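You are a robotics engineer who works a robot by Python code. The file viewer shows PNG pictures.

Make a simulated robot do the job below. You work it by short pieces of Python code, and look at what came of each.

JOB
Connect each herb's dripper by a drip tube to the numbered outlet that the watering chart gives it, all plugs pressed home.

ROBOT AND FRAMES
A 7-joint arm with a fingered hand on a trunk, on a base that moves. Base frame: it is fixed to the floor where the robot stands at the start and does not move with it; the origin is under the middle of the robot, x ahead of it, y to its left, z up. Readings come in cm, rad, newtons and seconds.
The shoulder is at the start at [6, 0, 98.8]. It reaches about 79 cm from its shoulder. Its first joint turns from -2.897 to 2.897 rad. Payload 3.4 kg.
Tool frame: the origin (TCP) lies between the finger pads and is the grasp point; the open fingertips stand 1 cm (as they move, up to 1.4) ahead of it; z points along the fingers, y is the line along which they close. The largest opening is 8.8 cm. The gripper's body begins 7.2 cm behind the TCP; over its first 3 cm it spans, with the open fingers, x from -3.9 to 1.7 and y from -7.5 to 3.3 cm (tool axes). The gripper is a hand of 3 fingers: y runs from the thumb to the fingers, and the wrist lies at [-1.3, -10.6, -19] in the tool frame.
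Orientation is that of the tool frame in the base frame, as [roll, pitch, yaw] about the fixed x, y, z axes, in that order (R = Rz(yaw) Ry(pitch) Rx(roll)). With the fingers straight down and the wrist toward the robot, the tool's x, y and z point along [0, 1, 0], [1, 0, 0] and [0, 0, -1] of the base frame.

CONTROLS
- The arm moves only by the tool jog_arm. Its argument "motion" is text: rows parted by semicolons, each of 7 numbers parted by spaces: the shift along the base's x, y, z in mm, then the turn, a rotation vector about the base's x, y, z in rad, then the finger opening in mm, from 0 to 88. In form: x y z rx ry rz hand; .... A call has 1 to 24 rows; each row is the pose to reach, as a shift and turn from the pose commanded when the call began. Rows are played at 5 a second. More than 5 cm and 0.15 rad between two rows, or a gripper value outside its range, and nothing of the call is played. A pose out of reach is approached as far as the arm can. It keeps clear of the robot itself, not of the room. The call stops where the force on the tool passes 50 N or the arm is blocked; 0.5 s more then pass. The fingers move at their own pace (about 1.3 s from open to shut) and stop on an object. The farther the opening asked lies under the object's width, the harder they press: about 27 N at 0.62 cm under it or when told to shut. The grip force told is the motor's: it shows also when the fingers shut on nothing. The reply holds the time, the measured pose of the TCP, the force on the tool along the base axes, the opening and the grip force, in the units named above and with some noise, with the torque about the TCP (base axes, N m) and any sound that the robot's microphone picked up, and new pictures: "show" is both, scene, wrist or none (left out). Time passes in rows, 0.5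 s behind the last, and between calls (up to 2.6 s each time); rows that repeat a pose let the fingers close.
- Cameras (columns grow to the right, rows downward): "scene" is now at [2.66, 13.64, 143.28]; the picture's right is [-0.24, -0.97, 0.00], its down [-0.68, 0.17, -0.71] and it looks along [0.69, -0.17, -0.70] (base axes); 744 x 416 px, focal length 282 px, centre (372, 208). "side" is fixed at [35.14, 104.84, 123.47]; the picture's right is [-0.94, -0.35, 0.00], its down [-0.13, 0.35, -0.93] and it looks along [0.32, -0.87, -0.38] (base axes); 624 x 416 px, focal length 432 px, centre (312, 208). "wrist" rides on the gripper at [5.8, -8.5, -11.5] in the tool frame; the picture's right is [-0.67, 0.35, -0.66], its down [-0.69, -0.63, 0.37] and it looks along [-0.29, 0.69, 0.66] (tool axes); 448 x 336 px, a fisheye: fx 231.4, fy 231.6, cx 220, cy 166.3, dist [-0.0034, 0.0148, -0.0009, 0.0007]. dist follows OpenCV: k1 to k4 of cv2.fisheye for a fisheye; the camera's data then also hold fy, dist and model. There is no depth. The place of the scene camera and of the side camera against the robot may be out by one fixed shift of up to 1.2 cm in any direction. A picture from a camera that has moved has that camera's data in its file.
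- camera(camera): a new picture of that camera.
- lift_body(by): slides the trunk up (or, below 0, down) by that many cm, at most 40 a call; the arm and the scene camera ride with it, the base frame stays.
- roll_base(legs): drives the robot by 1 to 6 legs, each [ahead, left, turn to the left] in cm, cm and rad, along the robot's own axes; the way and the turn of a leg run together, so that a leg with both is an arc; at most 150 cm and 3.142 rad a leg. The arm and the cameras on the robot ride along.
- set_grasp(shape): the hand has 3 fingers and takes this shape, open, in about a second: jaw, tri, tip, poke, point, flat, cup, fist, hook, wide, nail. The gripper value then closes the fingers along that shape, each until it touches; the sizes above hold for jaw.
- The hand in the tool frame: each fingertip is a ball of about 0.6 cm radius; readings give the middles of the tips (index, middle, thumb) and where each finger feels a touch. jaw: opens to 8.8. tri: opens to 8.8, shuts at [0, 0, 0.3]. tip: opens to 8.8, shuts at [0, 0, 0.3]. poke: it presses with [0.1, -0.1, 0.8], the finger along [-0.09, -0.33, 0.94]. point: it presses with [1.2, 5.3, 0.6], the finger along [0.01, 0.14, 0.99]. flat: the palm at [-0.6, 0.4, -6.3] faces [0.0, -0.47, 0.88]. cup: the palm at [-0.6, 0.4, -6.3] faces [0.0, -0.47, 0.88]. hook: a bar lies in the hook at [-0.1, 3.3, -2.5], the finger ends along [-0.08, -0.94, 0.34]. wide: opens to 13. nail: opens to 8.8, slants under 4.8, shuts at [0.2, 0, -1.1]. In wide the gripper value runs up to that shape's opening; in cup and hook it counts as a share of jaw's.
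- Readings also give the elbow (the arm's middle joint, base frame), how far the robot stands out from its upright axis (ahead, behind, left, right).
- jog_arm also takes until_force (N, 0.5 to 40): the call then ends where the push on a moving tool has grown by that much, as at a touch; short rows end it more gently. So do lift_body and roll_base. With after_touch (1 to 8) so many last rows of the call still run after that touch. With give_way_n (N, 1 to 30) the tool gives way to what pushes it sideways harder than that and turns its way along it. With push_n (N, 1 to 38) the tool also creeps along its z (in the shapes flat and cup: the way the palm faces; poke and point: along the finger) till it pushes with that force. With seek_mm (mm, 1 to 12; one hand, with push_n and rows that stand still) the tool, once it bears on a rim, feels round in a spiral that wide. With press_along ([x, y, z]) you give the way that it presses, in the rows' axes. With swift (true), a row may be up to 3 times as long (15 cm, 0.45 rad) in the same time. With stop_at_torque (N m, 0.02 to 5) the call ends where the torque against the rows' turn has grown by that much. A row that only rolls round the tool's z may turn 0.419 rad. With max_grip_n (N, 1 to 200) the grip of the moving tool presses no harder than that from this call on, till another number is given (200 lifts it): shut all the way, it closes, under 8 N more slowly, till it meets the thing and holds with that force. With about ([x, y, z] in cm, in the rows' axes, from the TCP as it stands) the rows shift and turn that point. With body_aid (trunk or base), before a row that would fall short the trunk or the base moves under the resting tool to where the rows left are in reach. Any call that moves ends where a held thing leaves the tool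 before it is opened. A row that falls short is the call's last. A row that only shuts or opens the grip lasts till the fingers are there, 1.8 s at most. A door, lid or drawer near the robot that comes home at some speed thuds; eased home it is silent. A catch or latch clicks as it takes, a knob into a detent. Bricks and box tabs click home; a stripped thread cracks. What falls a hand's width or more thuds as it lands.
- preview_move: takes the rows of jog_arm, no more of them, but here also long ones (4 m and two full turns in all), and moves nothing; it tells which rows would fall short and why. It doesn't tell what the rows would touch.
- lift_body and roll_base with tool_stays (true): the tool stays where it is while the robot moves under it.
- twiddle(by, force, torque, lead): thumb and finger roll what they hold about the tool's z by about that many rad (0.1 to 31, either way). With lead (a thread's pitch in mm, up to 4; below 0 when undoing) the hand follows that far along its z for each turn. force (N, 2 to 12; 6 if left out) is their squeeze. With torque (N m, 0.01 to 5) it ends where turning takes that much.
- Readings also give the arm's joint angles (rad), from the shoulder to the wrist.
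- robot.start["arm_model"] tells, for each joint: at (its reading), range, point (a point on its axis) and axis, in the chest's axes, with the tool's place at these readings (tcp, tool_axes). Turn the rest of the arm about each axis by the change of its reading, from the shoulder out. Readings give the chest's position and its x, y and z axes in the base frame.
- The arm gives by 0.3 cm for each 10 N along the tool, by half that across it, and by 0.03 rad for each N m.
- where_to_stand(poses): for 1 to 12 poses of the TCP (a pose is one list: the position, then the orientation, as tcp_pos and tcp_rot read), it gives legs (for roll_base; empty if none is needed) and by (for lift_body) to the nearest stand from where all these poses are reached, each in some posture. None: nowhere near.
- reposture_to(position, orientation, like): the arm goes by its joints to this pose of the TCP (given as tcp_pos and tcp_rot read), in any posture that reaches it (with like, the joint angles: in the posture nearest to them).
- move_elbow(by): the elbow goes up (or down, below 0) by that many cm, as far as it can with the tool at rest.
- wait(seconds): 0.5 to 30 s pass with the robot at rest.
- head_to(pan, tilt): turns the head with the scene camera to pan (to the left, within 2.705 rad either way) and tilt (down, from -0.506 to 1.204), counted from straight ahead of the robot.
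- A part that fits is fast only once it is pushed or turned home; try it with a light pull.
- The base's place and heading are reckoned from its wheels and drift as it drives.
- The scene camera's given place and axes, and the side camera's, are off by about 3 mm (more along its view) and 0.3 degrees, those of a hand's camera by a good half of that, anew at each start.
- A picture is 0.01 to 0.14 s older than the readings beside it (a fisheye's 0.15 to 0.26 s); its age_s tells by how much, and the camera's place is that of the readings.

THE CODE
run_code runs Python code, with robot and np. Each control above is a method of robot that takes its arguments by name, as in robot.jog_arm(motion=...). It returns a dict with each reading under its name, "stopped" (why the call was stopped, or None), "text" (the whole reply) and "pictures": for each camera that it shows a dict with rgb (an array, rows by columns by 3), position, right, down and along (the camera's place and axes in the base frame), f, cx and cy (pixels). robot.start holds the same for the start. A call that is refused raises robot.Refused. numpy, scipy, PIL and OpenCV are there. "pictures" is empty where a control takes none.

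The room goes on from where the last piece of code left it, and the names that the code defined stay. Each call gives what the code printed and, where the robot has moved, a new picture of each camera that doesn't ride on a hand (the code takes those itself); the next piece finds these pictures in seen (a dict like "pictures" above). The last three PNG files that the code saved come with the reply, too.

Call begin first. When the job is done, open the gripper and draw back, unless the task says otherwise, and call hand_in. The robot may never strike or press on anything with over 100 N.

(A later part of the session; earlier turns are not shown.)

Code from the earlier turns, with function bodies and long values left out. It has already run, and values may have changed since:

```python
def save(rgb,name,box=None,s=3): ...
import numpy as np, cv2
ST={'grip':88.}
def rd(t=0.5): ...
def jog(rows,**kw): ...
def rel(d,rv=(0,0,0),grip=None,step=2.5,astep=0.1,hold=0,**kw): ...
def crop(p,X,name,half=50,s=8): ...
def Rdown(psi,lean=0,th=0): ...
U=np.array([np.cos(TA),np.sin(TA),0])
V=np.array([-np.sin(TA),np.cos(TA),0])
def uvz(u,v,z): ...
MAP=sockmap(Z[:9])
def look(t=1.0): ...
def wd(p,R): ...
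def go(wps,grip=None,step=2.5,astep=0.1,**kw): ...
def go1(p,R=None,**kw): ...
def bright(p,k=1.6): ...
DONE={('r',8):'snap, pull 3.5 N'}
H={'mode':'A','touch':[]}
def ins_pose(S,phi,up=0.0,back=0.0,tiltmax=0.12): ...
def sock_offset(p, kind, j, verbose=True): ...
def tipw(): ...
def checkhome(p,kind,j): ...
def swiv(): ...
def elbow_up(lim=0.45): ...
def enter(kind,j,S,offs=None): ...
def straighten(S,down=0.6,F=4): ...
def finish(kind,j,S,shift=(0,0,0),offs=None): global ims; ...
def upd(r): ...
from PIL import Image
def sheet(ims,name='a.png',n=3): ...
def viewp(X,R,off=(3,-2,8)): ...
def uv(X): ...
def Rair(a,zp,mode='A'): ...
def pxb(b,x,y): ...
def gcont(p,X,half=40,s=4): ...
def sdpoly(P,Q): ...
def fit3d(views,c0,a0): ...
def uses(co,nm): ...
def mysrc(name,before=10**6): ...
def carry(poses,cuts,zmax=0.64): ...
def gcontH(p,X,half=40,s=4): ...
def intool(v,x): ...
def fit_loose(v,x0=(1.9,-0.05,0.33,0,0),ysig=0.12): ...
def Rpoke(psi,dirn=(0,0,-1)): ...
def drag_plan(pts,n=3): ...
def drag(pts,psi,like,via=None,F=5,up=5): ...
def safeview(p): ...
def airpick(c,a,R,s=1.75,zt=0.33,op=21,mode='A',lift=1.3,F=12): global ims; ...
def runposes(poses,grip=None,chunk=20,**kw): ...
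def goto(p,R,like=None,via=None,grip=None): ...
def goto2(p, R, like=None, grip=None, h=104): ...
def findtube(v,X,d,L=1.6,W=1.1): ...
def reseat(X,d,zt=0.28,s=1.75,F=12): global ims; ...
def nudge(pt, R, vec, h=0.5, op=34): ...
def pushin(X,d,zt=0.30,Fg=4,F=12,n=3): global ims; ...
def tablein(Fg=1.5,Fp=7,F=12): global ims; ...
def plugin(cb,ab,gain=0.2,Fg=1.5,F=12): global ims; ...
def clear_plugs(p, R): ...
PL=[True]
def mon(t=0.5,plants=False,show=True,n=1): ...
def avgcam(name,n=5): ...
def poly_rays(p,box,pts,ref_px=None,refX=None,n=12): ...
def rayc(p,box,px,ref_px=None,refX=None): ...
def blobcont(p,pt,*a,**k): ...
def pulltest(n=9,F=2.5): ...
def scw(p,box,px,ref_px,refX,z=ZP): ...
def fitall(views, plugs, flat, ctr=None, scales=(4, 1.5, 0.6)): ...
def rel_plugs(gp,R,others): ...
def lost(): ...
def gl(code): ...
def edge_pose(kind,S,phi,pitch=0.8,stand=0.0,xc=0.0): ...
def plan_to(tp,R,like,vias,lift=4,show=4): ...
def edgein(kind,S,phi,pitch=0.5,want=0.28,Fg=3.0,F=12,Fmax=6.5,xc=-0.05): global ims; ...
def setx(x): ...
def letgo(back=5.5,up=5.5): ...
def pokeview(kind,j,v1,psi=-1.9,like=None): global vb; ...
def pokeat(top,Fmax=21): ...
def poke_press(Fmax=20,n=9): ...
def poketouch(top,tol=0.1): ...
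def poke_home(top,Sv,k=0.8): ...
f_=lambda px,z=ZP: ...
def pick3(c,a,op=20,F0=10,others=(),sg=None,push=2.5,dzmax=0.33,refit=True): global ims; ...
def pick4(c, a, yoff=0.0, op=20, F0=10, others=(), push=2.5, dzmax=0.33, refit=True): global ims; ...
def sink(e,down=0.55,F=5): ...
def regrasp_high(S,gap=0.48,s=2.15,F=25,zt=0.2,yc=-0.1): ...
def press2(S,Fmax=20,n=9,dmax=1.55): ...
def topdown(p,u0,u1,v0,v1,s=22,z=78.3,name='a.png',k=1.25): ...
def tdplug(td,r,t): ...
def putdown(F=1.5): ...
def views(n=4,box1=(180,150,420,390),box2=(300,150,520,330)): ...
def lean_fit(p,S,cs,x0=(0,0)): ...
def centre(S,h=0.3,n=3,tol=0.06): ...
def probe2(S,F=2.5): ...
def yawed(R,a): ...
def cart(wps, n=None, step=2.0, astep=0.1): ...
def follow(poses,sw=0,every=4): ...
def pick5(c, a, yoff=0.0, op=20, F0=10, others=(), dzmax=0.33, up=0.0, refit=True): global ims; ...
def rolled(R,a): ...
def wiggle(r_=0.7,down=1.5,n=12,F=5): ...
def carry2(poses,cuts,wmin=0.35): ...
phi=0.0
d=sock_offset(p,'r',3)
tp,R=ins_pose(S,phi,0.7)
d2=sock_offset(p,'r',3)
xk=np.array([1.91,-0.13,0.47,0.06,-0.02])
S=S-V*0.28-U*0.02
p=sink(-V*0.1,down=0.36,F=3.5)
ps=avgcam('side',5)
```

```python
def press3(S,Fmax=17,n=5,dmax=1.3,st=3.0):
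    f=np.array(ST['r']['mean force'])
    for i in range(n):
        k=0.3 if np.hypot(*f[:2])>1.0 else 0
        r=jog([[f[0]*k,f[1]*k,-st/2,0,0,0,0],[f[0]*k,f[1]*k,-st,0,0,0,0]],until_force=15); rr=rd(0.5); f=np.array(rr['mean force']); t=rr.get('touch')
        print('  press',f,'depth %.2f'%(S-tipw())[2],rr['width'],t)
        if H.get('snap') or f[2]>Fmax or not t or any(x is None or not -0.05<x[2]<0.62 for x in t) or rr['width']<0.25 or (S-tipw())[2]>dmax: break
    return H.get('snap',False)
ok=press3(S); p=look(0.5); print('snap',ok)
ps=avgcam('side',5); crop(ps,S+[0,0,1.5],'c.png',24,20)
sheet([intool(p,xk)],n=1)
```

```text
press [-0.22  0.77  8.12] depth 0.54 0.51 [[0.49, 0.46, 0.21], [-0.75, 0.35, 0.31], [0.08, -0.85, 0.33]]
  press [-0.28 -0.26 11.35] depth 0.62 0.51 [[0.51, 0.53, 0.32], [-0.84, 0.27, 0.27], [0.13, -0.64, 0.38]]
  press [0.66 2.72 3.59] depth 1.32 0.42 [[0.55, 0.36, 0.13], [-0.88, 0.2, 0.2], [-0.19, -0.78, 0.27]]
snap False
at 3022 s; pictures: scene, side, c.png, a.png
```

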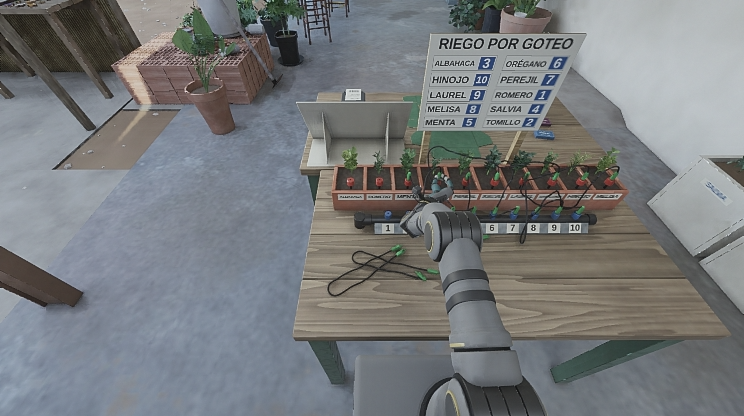

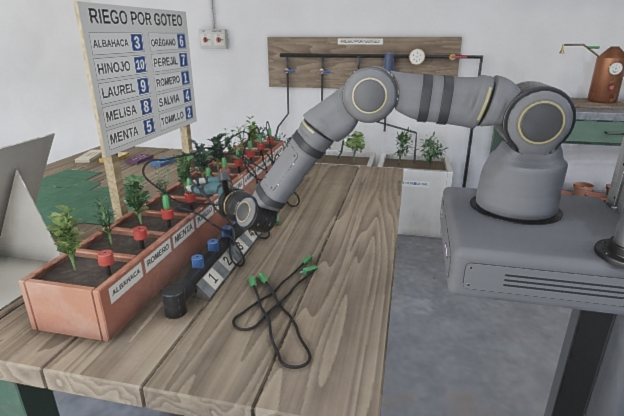

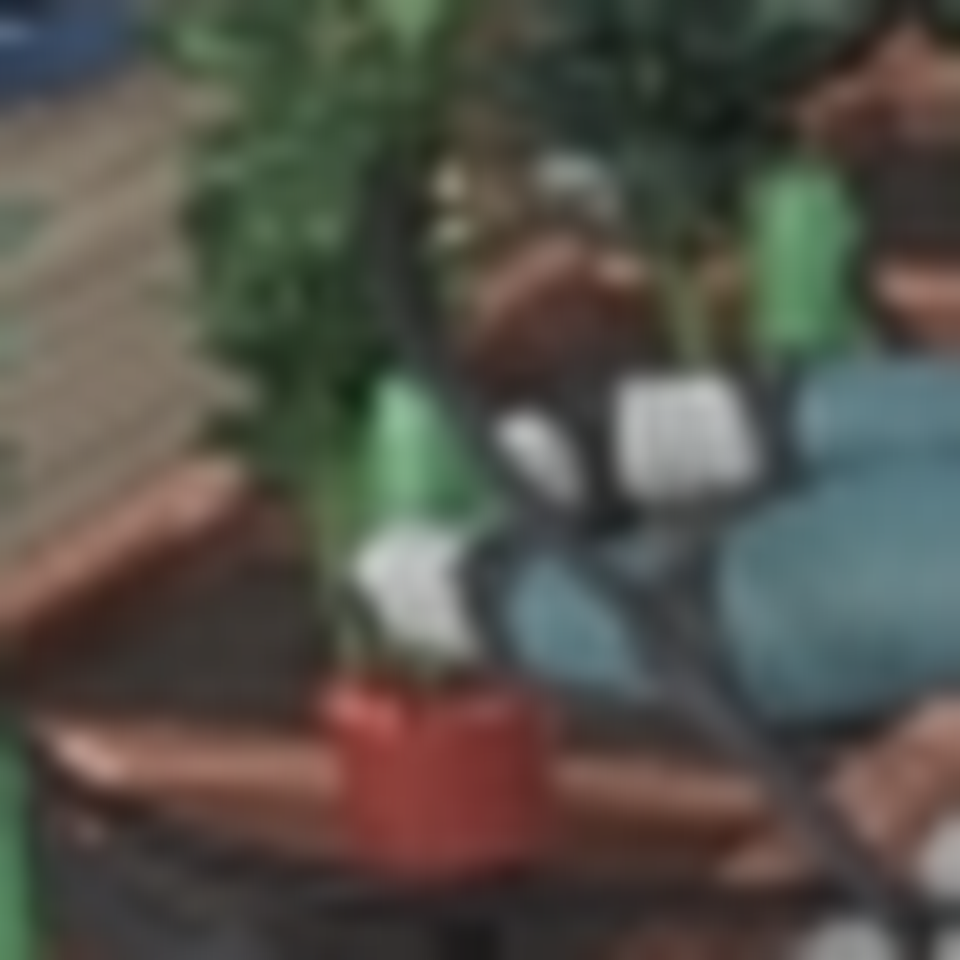

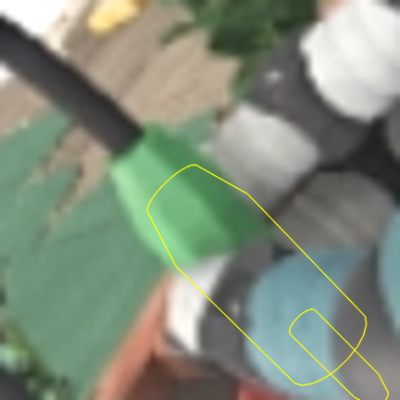

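```python
S=S-V*0.06
im=regrasp_high(S,gap=0.55,s=2.1,zt=0.38)
p=look(0.5)
ps=avgcam('side',5); crop(ps,S+[0,0,1.5],'c.png',24,20)
sheet([intool(p,[2.1,-0.1,0.33,0,0])],n=1); save(bright(p,1.3)['rgb'],'b.png',(140,140,290,280),6)
```

```text
at [0.05 0.19 0.  ] None
at 3029 s; pictures: scene, side, c.png, a.png, b.png
```

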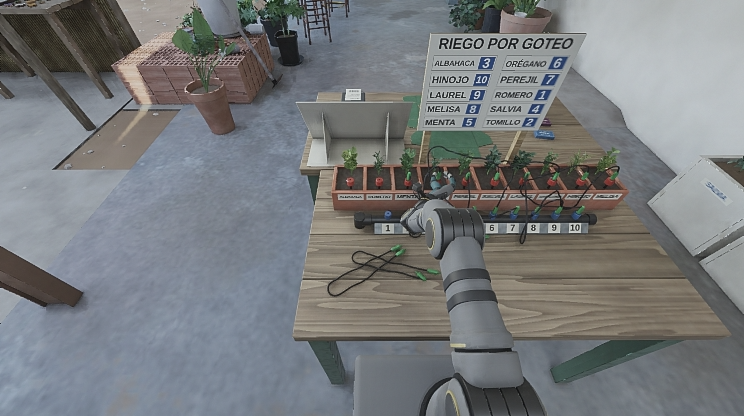

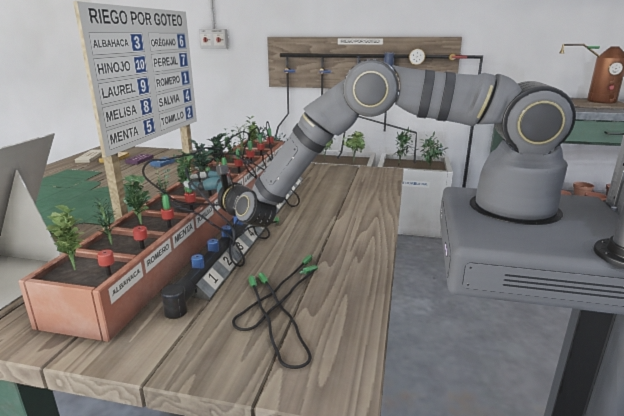

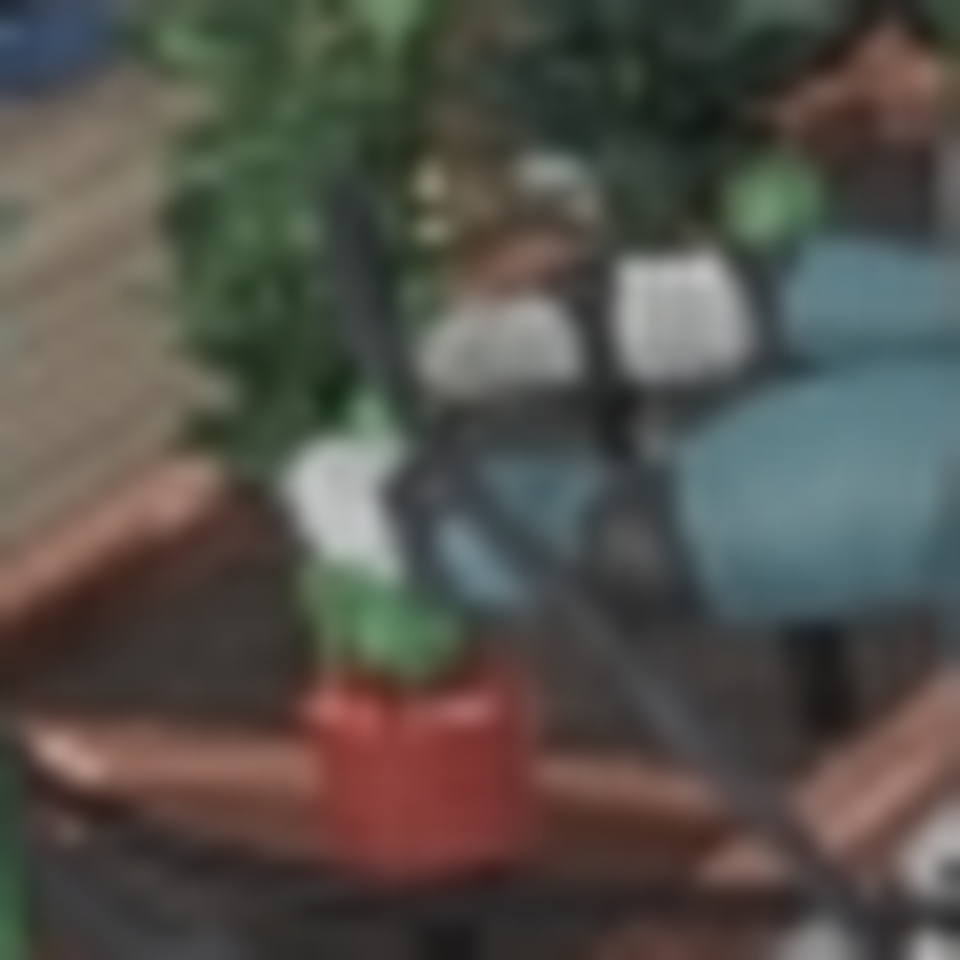

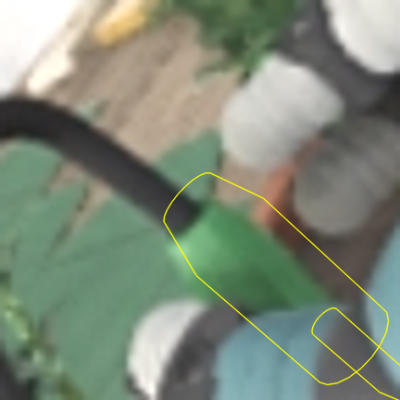

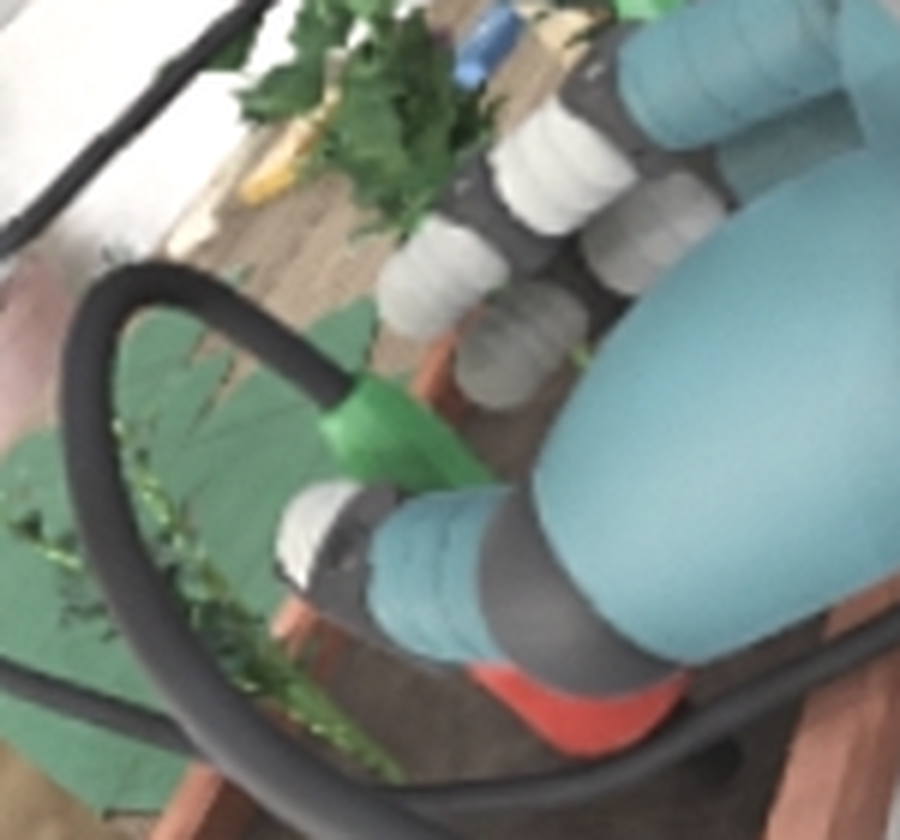

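```python
def tcp_mean(n=6):
    ps=[]
    for i in range(n):
        r=upd(robot.camera(camera='side')) if False else None
    return ST['p']
p0=ST['p'].copy(); rel(U*0.13+V*0.17+[0,0,-0.17]); p=look(0.8); print(uv(ST['p']-p0),ST['r'].get('touch'))
ps=avgcam('side',5); crop(ps,S+[0,0,1.5],'c.png',24,20)
sheet([intool(p,[2.1,-0.1,0.33,0,0]),intool(p,[2.1,-0.3,0.33,-0.08,0])],n=2)
```

```text
[ 0.17  0.3  -0.06] None
at 3030 s; pictures: scene, side, c.png, a.png
```

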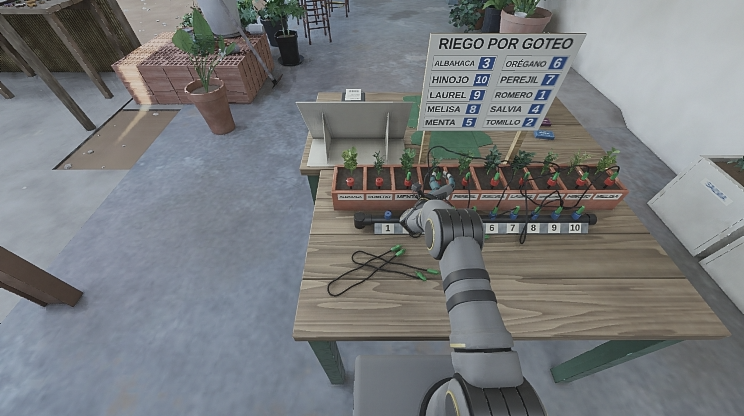

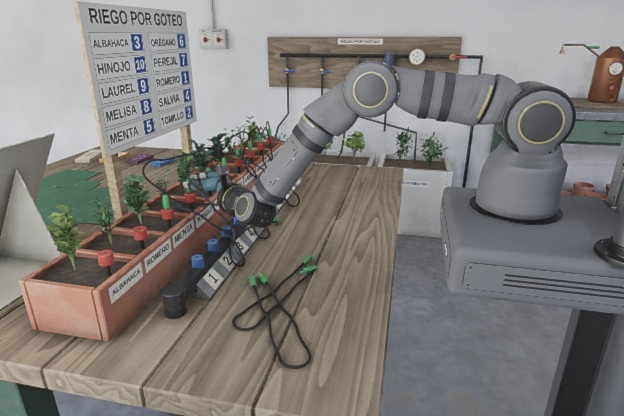

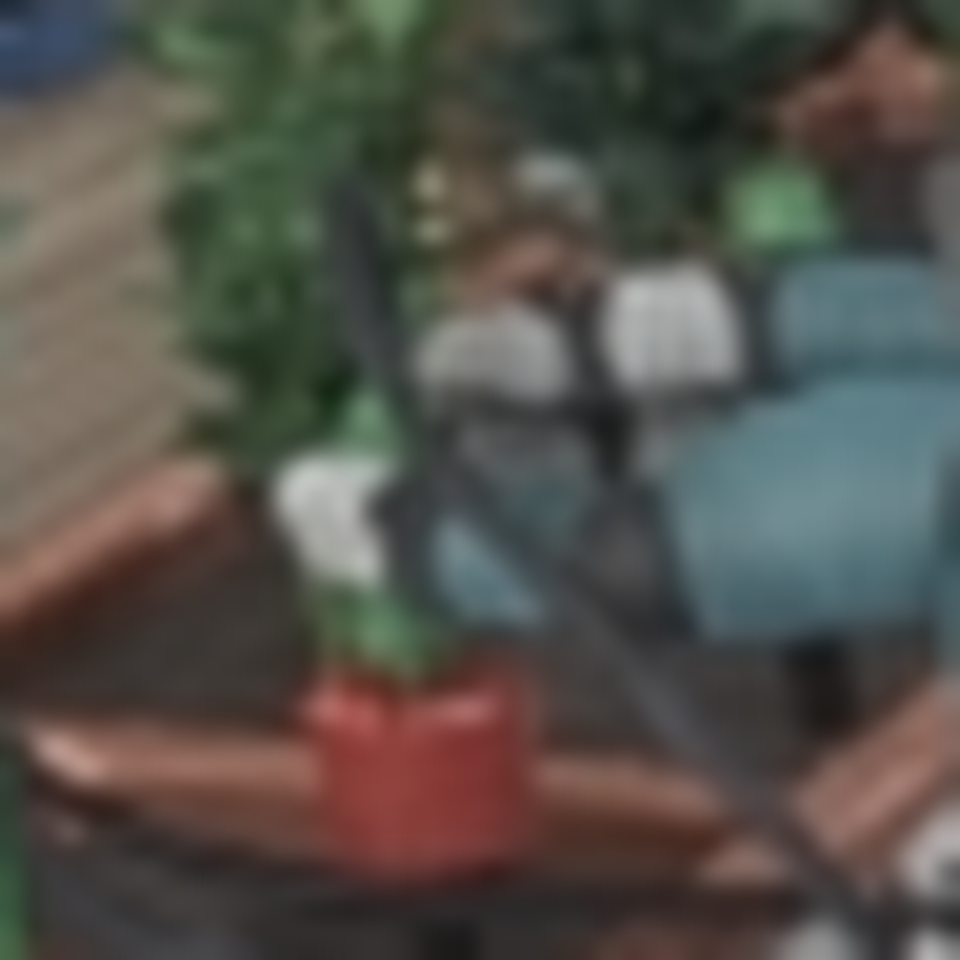

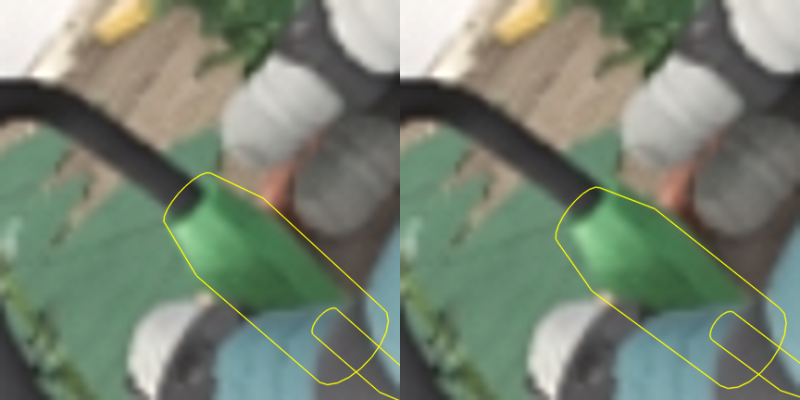

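```python
def okgrip(r,wmin=0.3):
    t=r.get('touch'); return bool(t) and all(x is not None and 0.05<x[2]<0.6 for x in t) and r['width']>wmin
r=jog([[0]*7]*3,max_grip_n=10); p=look(0.5); print(r['width'],r['grip_force'],ST['r'].get('touch'),ST['r']['mean force'])
setx([2.2,-0.12,0.35,0.05,0]); ims=[intool(p,H['x'][:5])]
ps=avgcam('side',5); crop(ps,S+[0,0,1.5],'c.png',24,20); sheet(ims,n=1); print(okgrip(ST['r']),'depth',(S-tipw())[2])
```

```text
0.7 6.8 [[0.29, 0.32, 0.23], [-0.93, 0.4, 0.32], [0.02, -0.84, 0.27]] [-0.61, -0.12, 0.82]
True depth 0.6105191472342568
at 3033 s; pictures: scene, side, c.png, a.png
```

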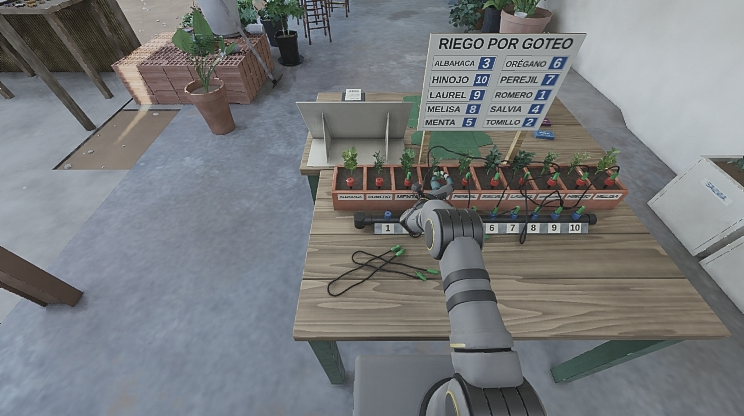

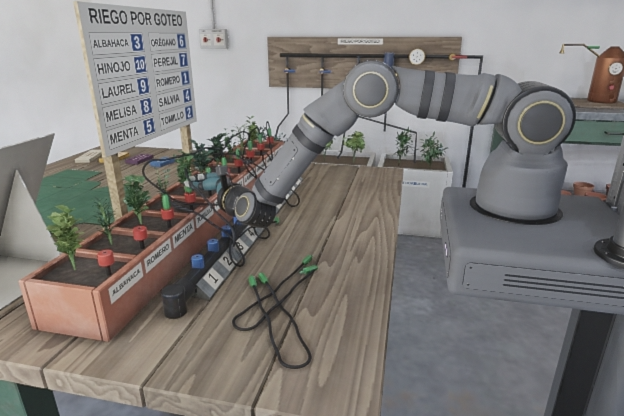

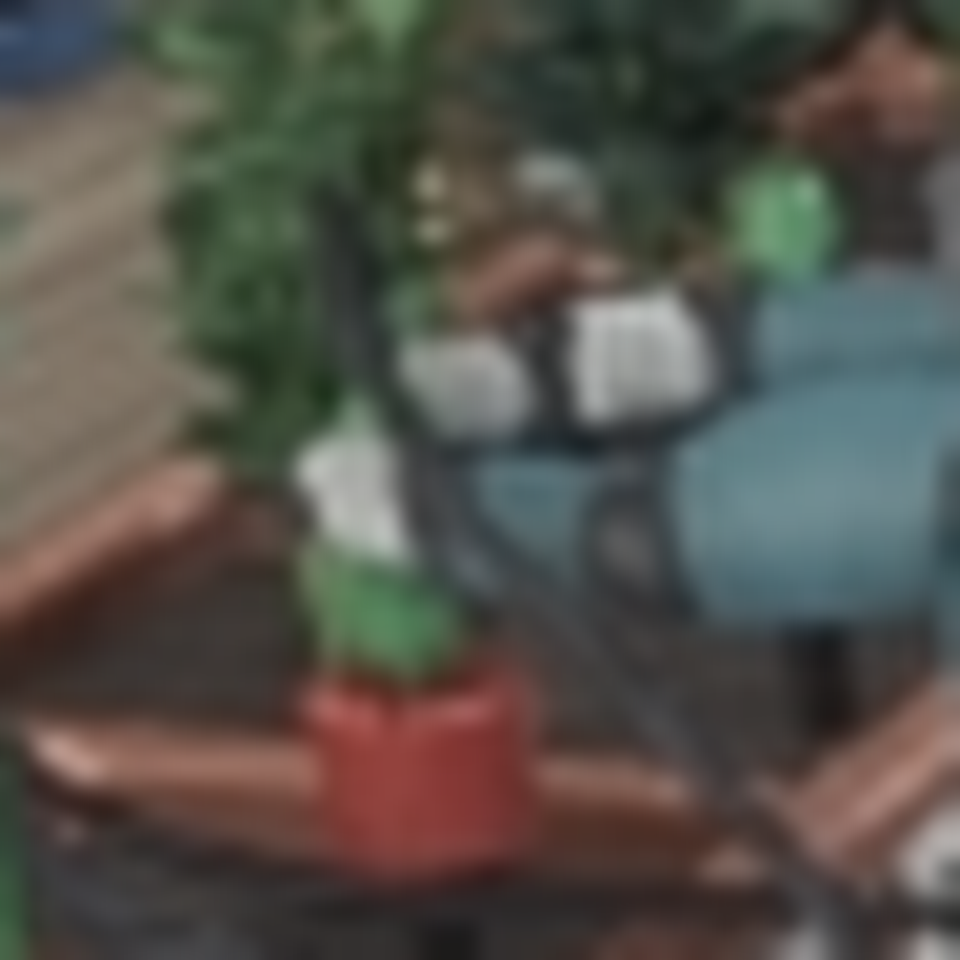

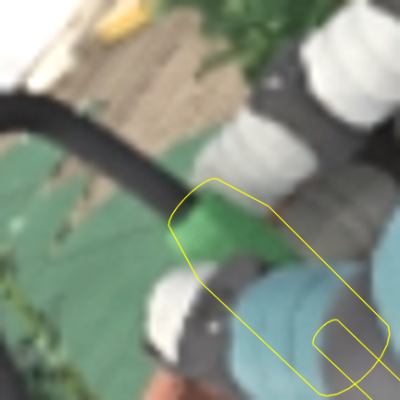

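```python
r=jog([[0]*7]*3,max_grip_n=22); rr=rd(0.5); print(rr['width'],rr['grip_force'],rr.get('touch'),rr['mean force'])
if okgrip(rr,0.2):
    ok=press3(S,Fmax=19,n=7,dmax=1.45); print('snap',ok)
p=look(0.5)
ps=avgcam('side',5); crop(ps,S+[0,0,1.5],'c.png',24,20); sheet([intool(p,H['x'][:5])],n=1)
```

```text
0.69 15.5 [[0.64, 0.31, 0.28], [-1.02, 0.4, 0.11], [0.02, -0.79, 0.21]] [-0.2, 0.23, 0.01]
  press [-0.16  0.    4.35] depth 0.69 0.52 [[0.58, 0.32, 0.33], [-0.79, 0.32, 0.23], [0.14, -0.82, 0.2]]
  press [-0.05 -0.34  7.84] depth 0.73 0.52 [[0.6, 0.36, 0.32], [-0.79, 0.38, 0.35], [0.03, -0.77, 0.15]]
   ** heard snap 3037.9
  press [-0.53 -0.5   7.98] depth 1.14 0.52 [[0.64, 0.38, 0.32], [-0.81, 0.43, 0.27], [0.22, -0.82, 0.28]]
snap True
at 3039 s; pictures: scene, side, c.png, a.png
```

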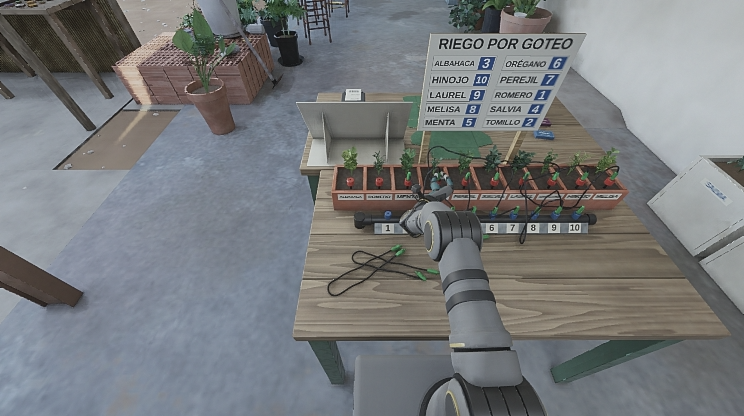

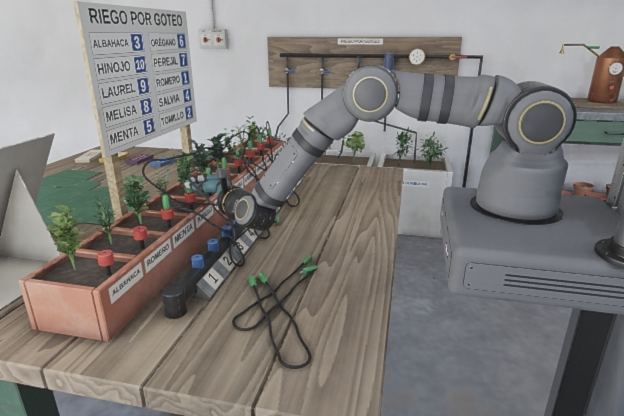

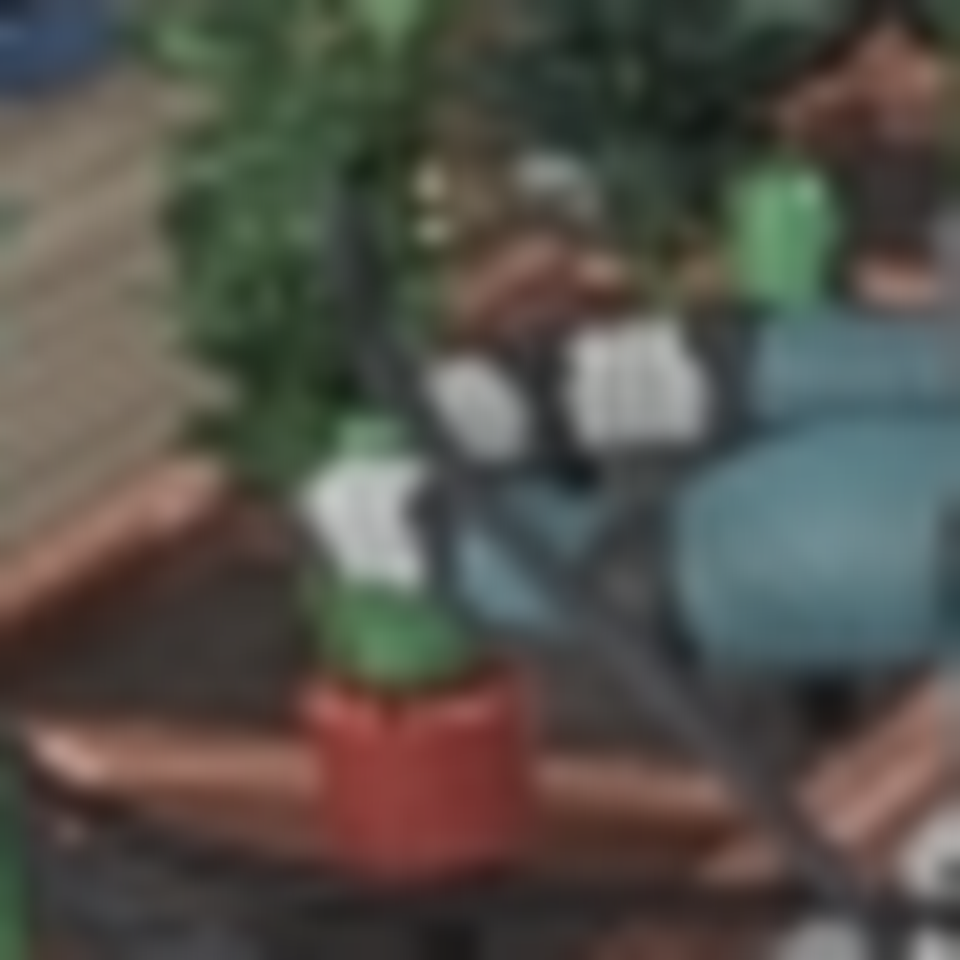

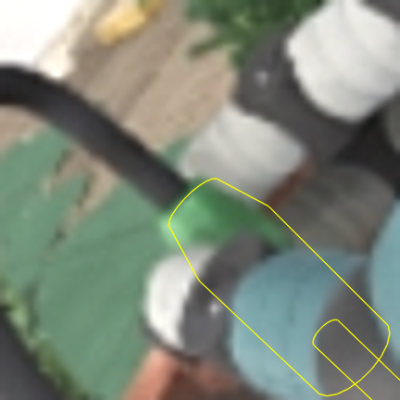

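```python
fz=max(0,ST['r']['mean force'][2]-2); jog([[0,0,fz*0.25,0,0,0,0],[0,0,fz*0.4,0,0,0,0]]); jog([[0,0,0,0,0,0,24]]*3)
rel([0,0,0.6]-U*3.6-V*0.3,step=0.8); rel([0,0,6]-U*2.2-V*1.0,step=1.5); p=look(0.8)
im=checkhome(p,'r',3); DONE[('r',3)]=True; print(DONE.keys())
sheet([im],n=1,name='c.png')
ps=avgcam('side',3); save(bright(ps,1.3)['rgb'],'a.png',(130,130,380,330),4); save(bright(p,1.3)['rgb'],'b.png',None,2)
```

```text
gap of r 3 = -0.04
dict_keys([('r', 8), ('b', 9), ('b', 7), ('r', 9), ('b', 8), ('r', 6), ('b', 5), ('r', 7), ('b', 6), ('r', 4), ('r', 5), ('b', 3), ('b', 4), ('r', 2), ('r', 3)])
at 3045 s; pictures: scene, side, c.png, a.png, b.png
```

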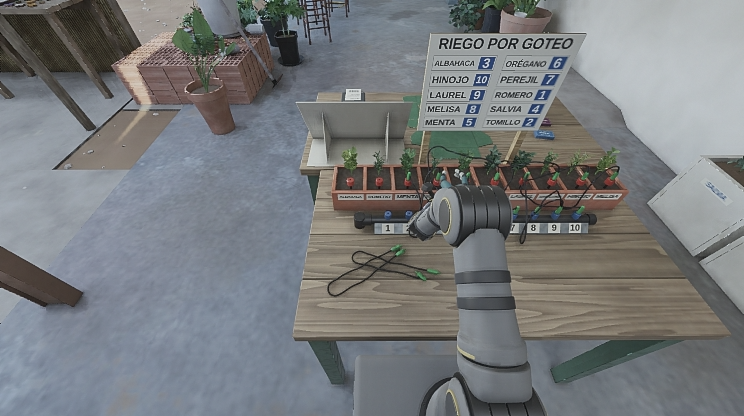

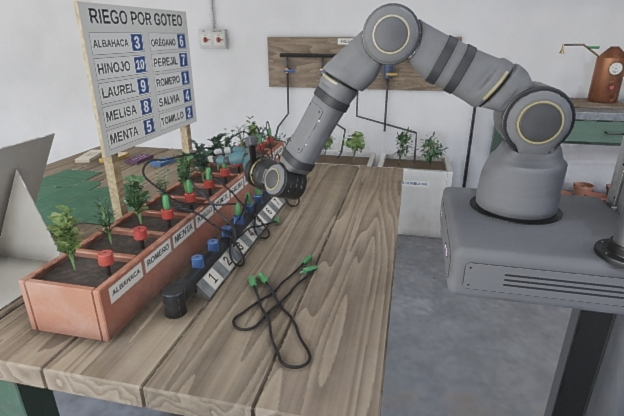

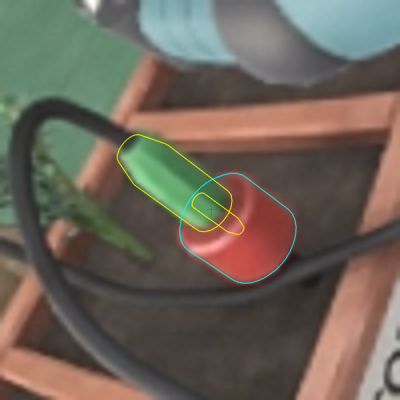

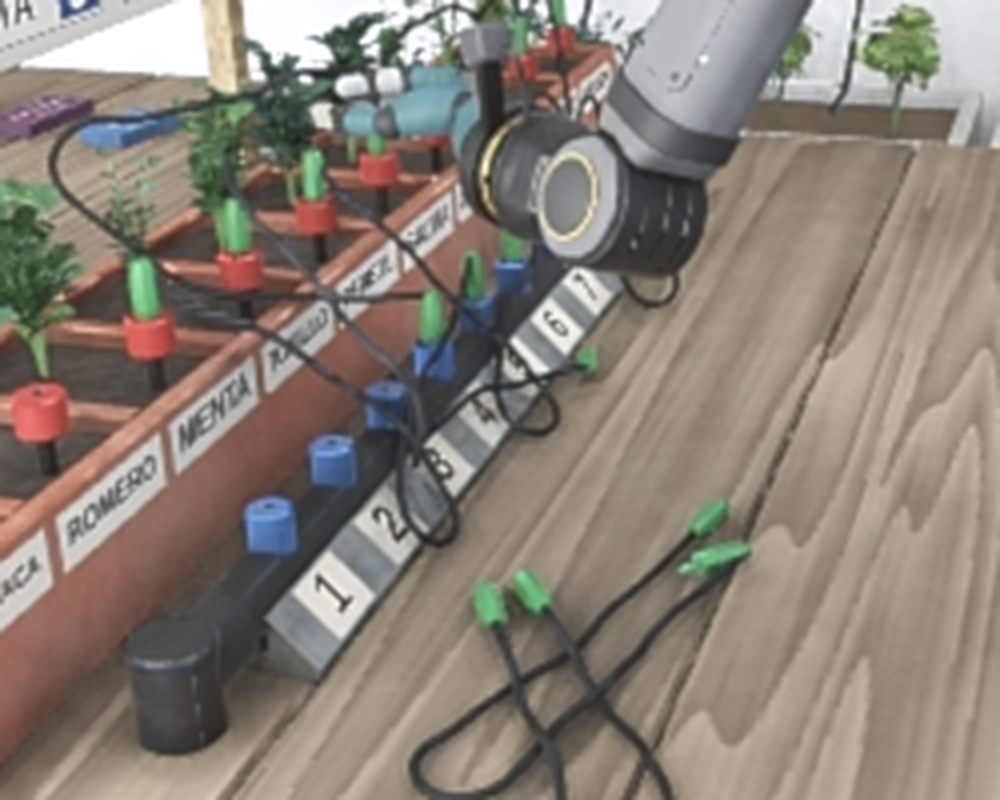

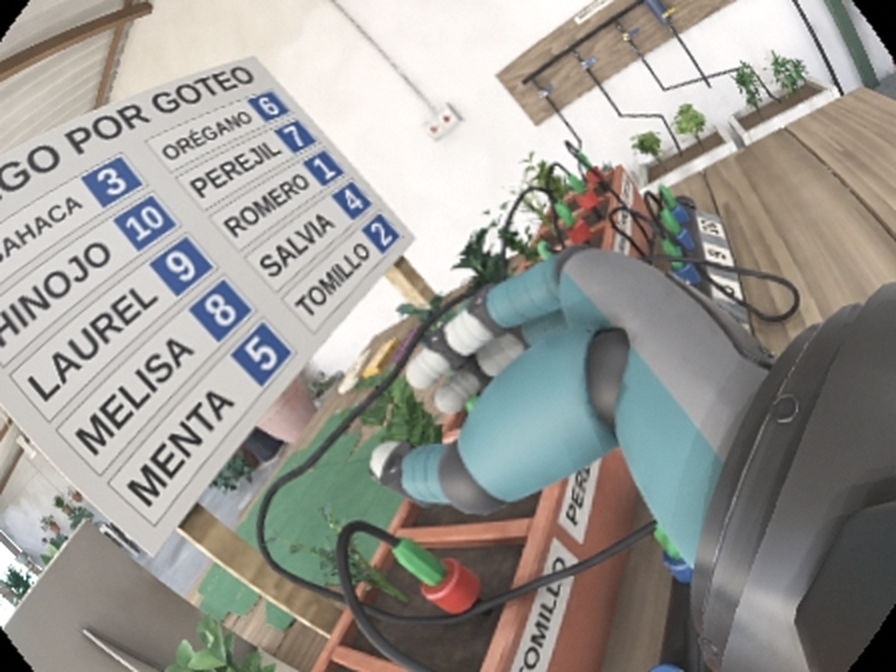

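```python
PL[0]=False
rel(-U*6+[0,0,3],step=2)
R=Rdown(-1.6,0.1); tp=uvz(75,0,93)
v1=goto2(tp,R,like=(-1.5,-0.4,1.0),grip=22)
print(ST['q'])
td=topdown(v1,68,94,-10,28,s=28)
save(bright(v1,1.3)['rgb'],'b.png',None,2)
pc=avgcam('scene',3); save(bright(pc,1.3)['rgb'],'c.png',(320,140,540,300),6)
```

```text
goto q [ 0.54  0.61  0.    1.68 -2.6  -0.39  2.29] 0 0.26
travel rows 34 clear 6.6 end [74.42  9.3  93.  ]
[ 0.13  0.68 -0.52  1.67 -2.08 -0.56  1.97]
at 3057 s; pictures: scene, side, a.png, b.png, c.png
```

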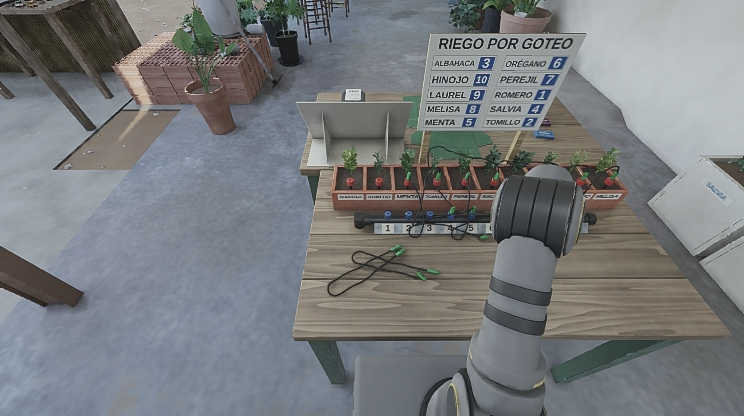

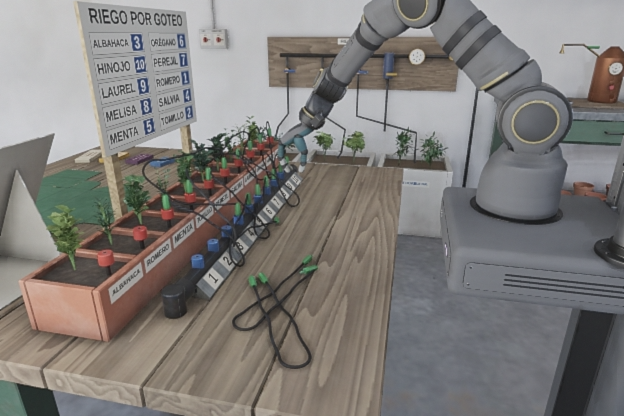

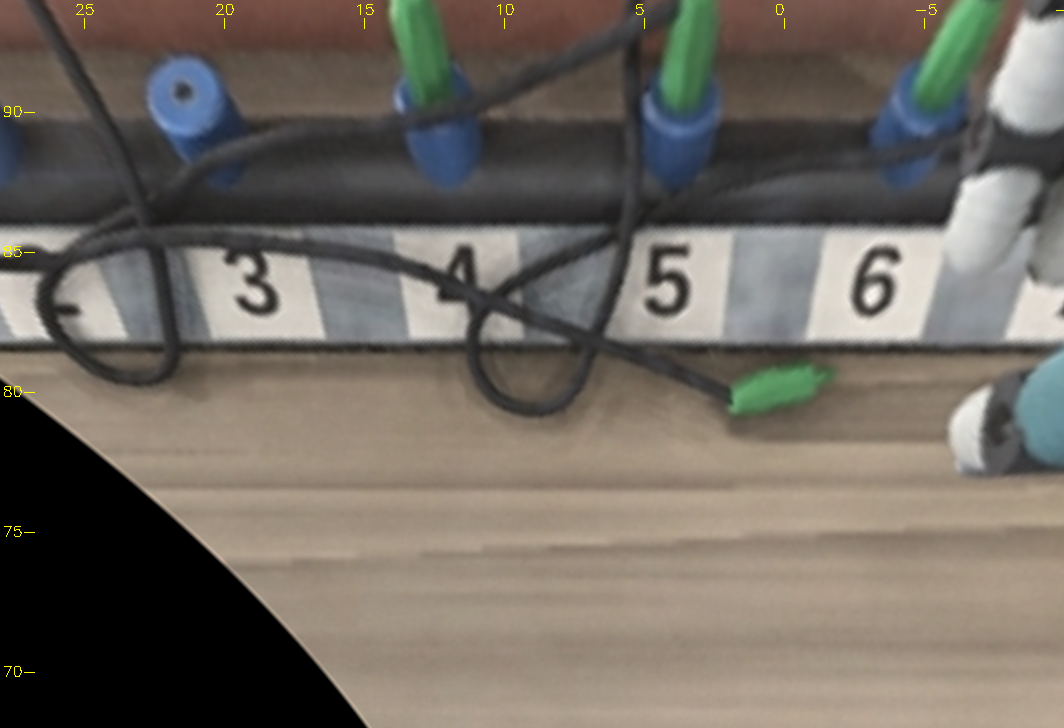

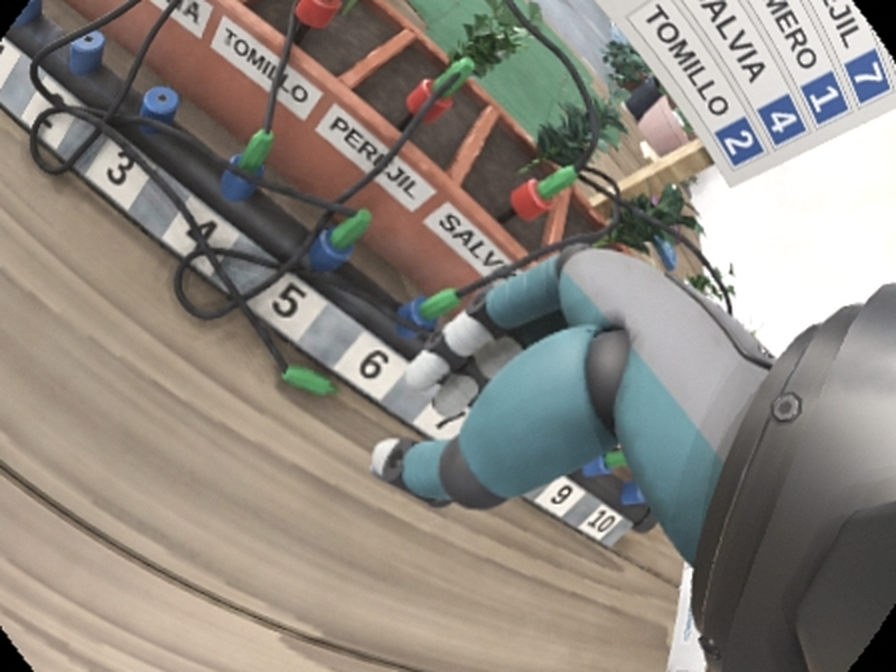

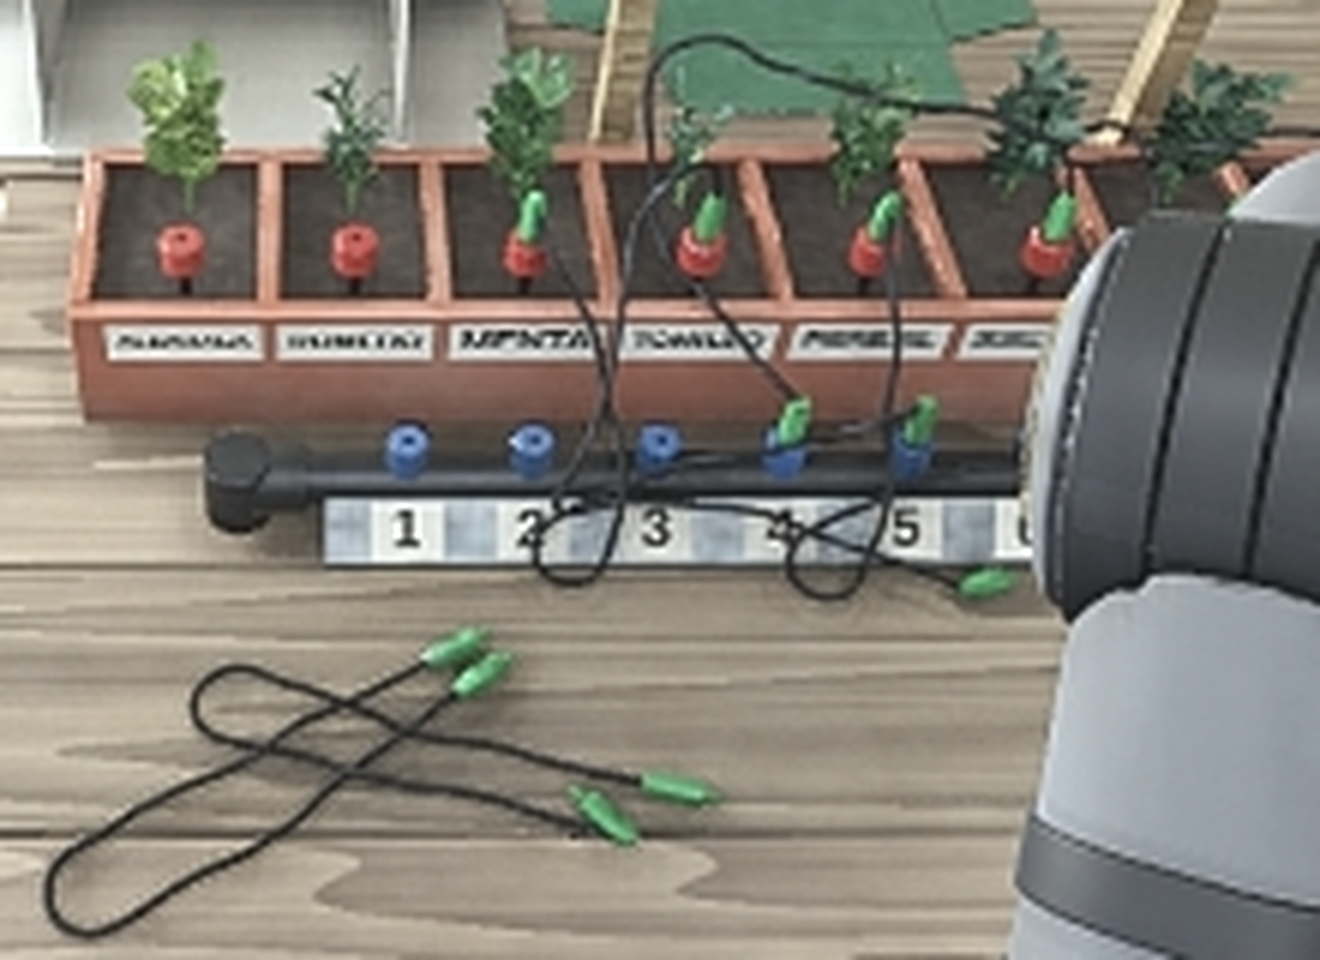

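```python
print(mysrc('fit3d')); print(mysrc('airpick')); print(mysrc('Rair'))
cL,aL=tdplug(td,(730,402),(835,373))
R=Rdown(-1.2,-0.05); tp=uvz(76.5,-3,86)
go1(tp,R,grip=30); v2=look(0.8); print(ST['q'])
save(bright(v2,1.3)['rgb'],'b.png',(60,100,300,300),4)
ps=avgcam('side',5); crop(ps,cL,'c.png',24,20)
```

```text
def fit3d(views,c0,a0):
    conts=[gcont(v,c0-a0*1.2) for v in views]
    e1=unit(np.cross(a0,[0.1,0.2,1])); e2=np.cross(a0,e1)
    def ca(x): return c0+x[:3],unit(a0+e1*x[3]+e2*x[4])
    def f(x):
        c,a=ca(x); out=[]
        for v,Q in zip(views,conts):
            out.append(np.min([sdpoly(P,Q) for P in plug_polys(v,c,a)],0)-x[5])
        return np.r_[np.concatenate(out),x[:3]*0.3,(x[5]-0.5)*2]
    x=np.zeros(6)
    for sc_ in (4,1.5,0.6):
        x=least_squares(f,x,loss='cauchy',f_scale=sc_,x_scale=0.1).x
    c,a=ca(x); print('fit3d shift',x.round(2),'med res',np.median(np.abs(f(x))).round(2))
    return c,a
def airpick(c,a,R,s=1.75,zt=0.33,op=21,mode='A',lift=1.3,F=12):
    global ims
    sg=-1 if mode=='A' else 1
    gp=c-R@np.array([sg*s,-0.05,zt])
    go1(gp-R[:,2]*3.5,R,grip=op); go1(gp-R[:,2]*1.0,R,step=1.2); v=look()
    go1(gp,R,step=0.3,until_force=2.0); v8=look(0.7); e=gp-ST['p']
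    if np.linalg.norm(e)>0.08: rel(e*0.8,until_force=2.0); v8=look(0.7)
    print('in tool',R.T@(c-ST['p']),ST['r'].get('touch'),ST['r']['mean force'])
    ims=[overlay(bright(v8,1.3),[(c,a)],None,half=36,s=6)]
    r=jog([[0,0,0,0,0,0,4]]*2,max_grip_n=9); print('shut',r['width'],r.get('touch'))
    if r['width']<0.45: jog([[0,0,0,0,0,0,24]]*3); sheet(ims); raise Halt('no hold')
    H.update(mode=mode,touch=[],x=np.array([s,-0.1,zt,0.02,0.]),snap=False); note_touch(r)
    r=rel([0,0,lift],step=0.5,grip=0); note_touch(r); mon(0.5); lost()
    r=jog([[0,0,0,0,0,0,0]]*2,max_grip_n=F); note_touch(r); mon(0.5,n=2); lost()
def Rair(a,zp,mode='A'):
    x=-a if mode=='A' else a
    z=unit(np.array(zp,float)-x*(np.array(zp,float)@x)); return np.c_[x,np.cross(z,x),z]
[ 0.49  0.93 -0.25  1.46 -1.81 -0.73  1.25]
at 3059 s; pictures: scene, side, b.png, c.png
```

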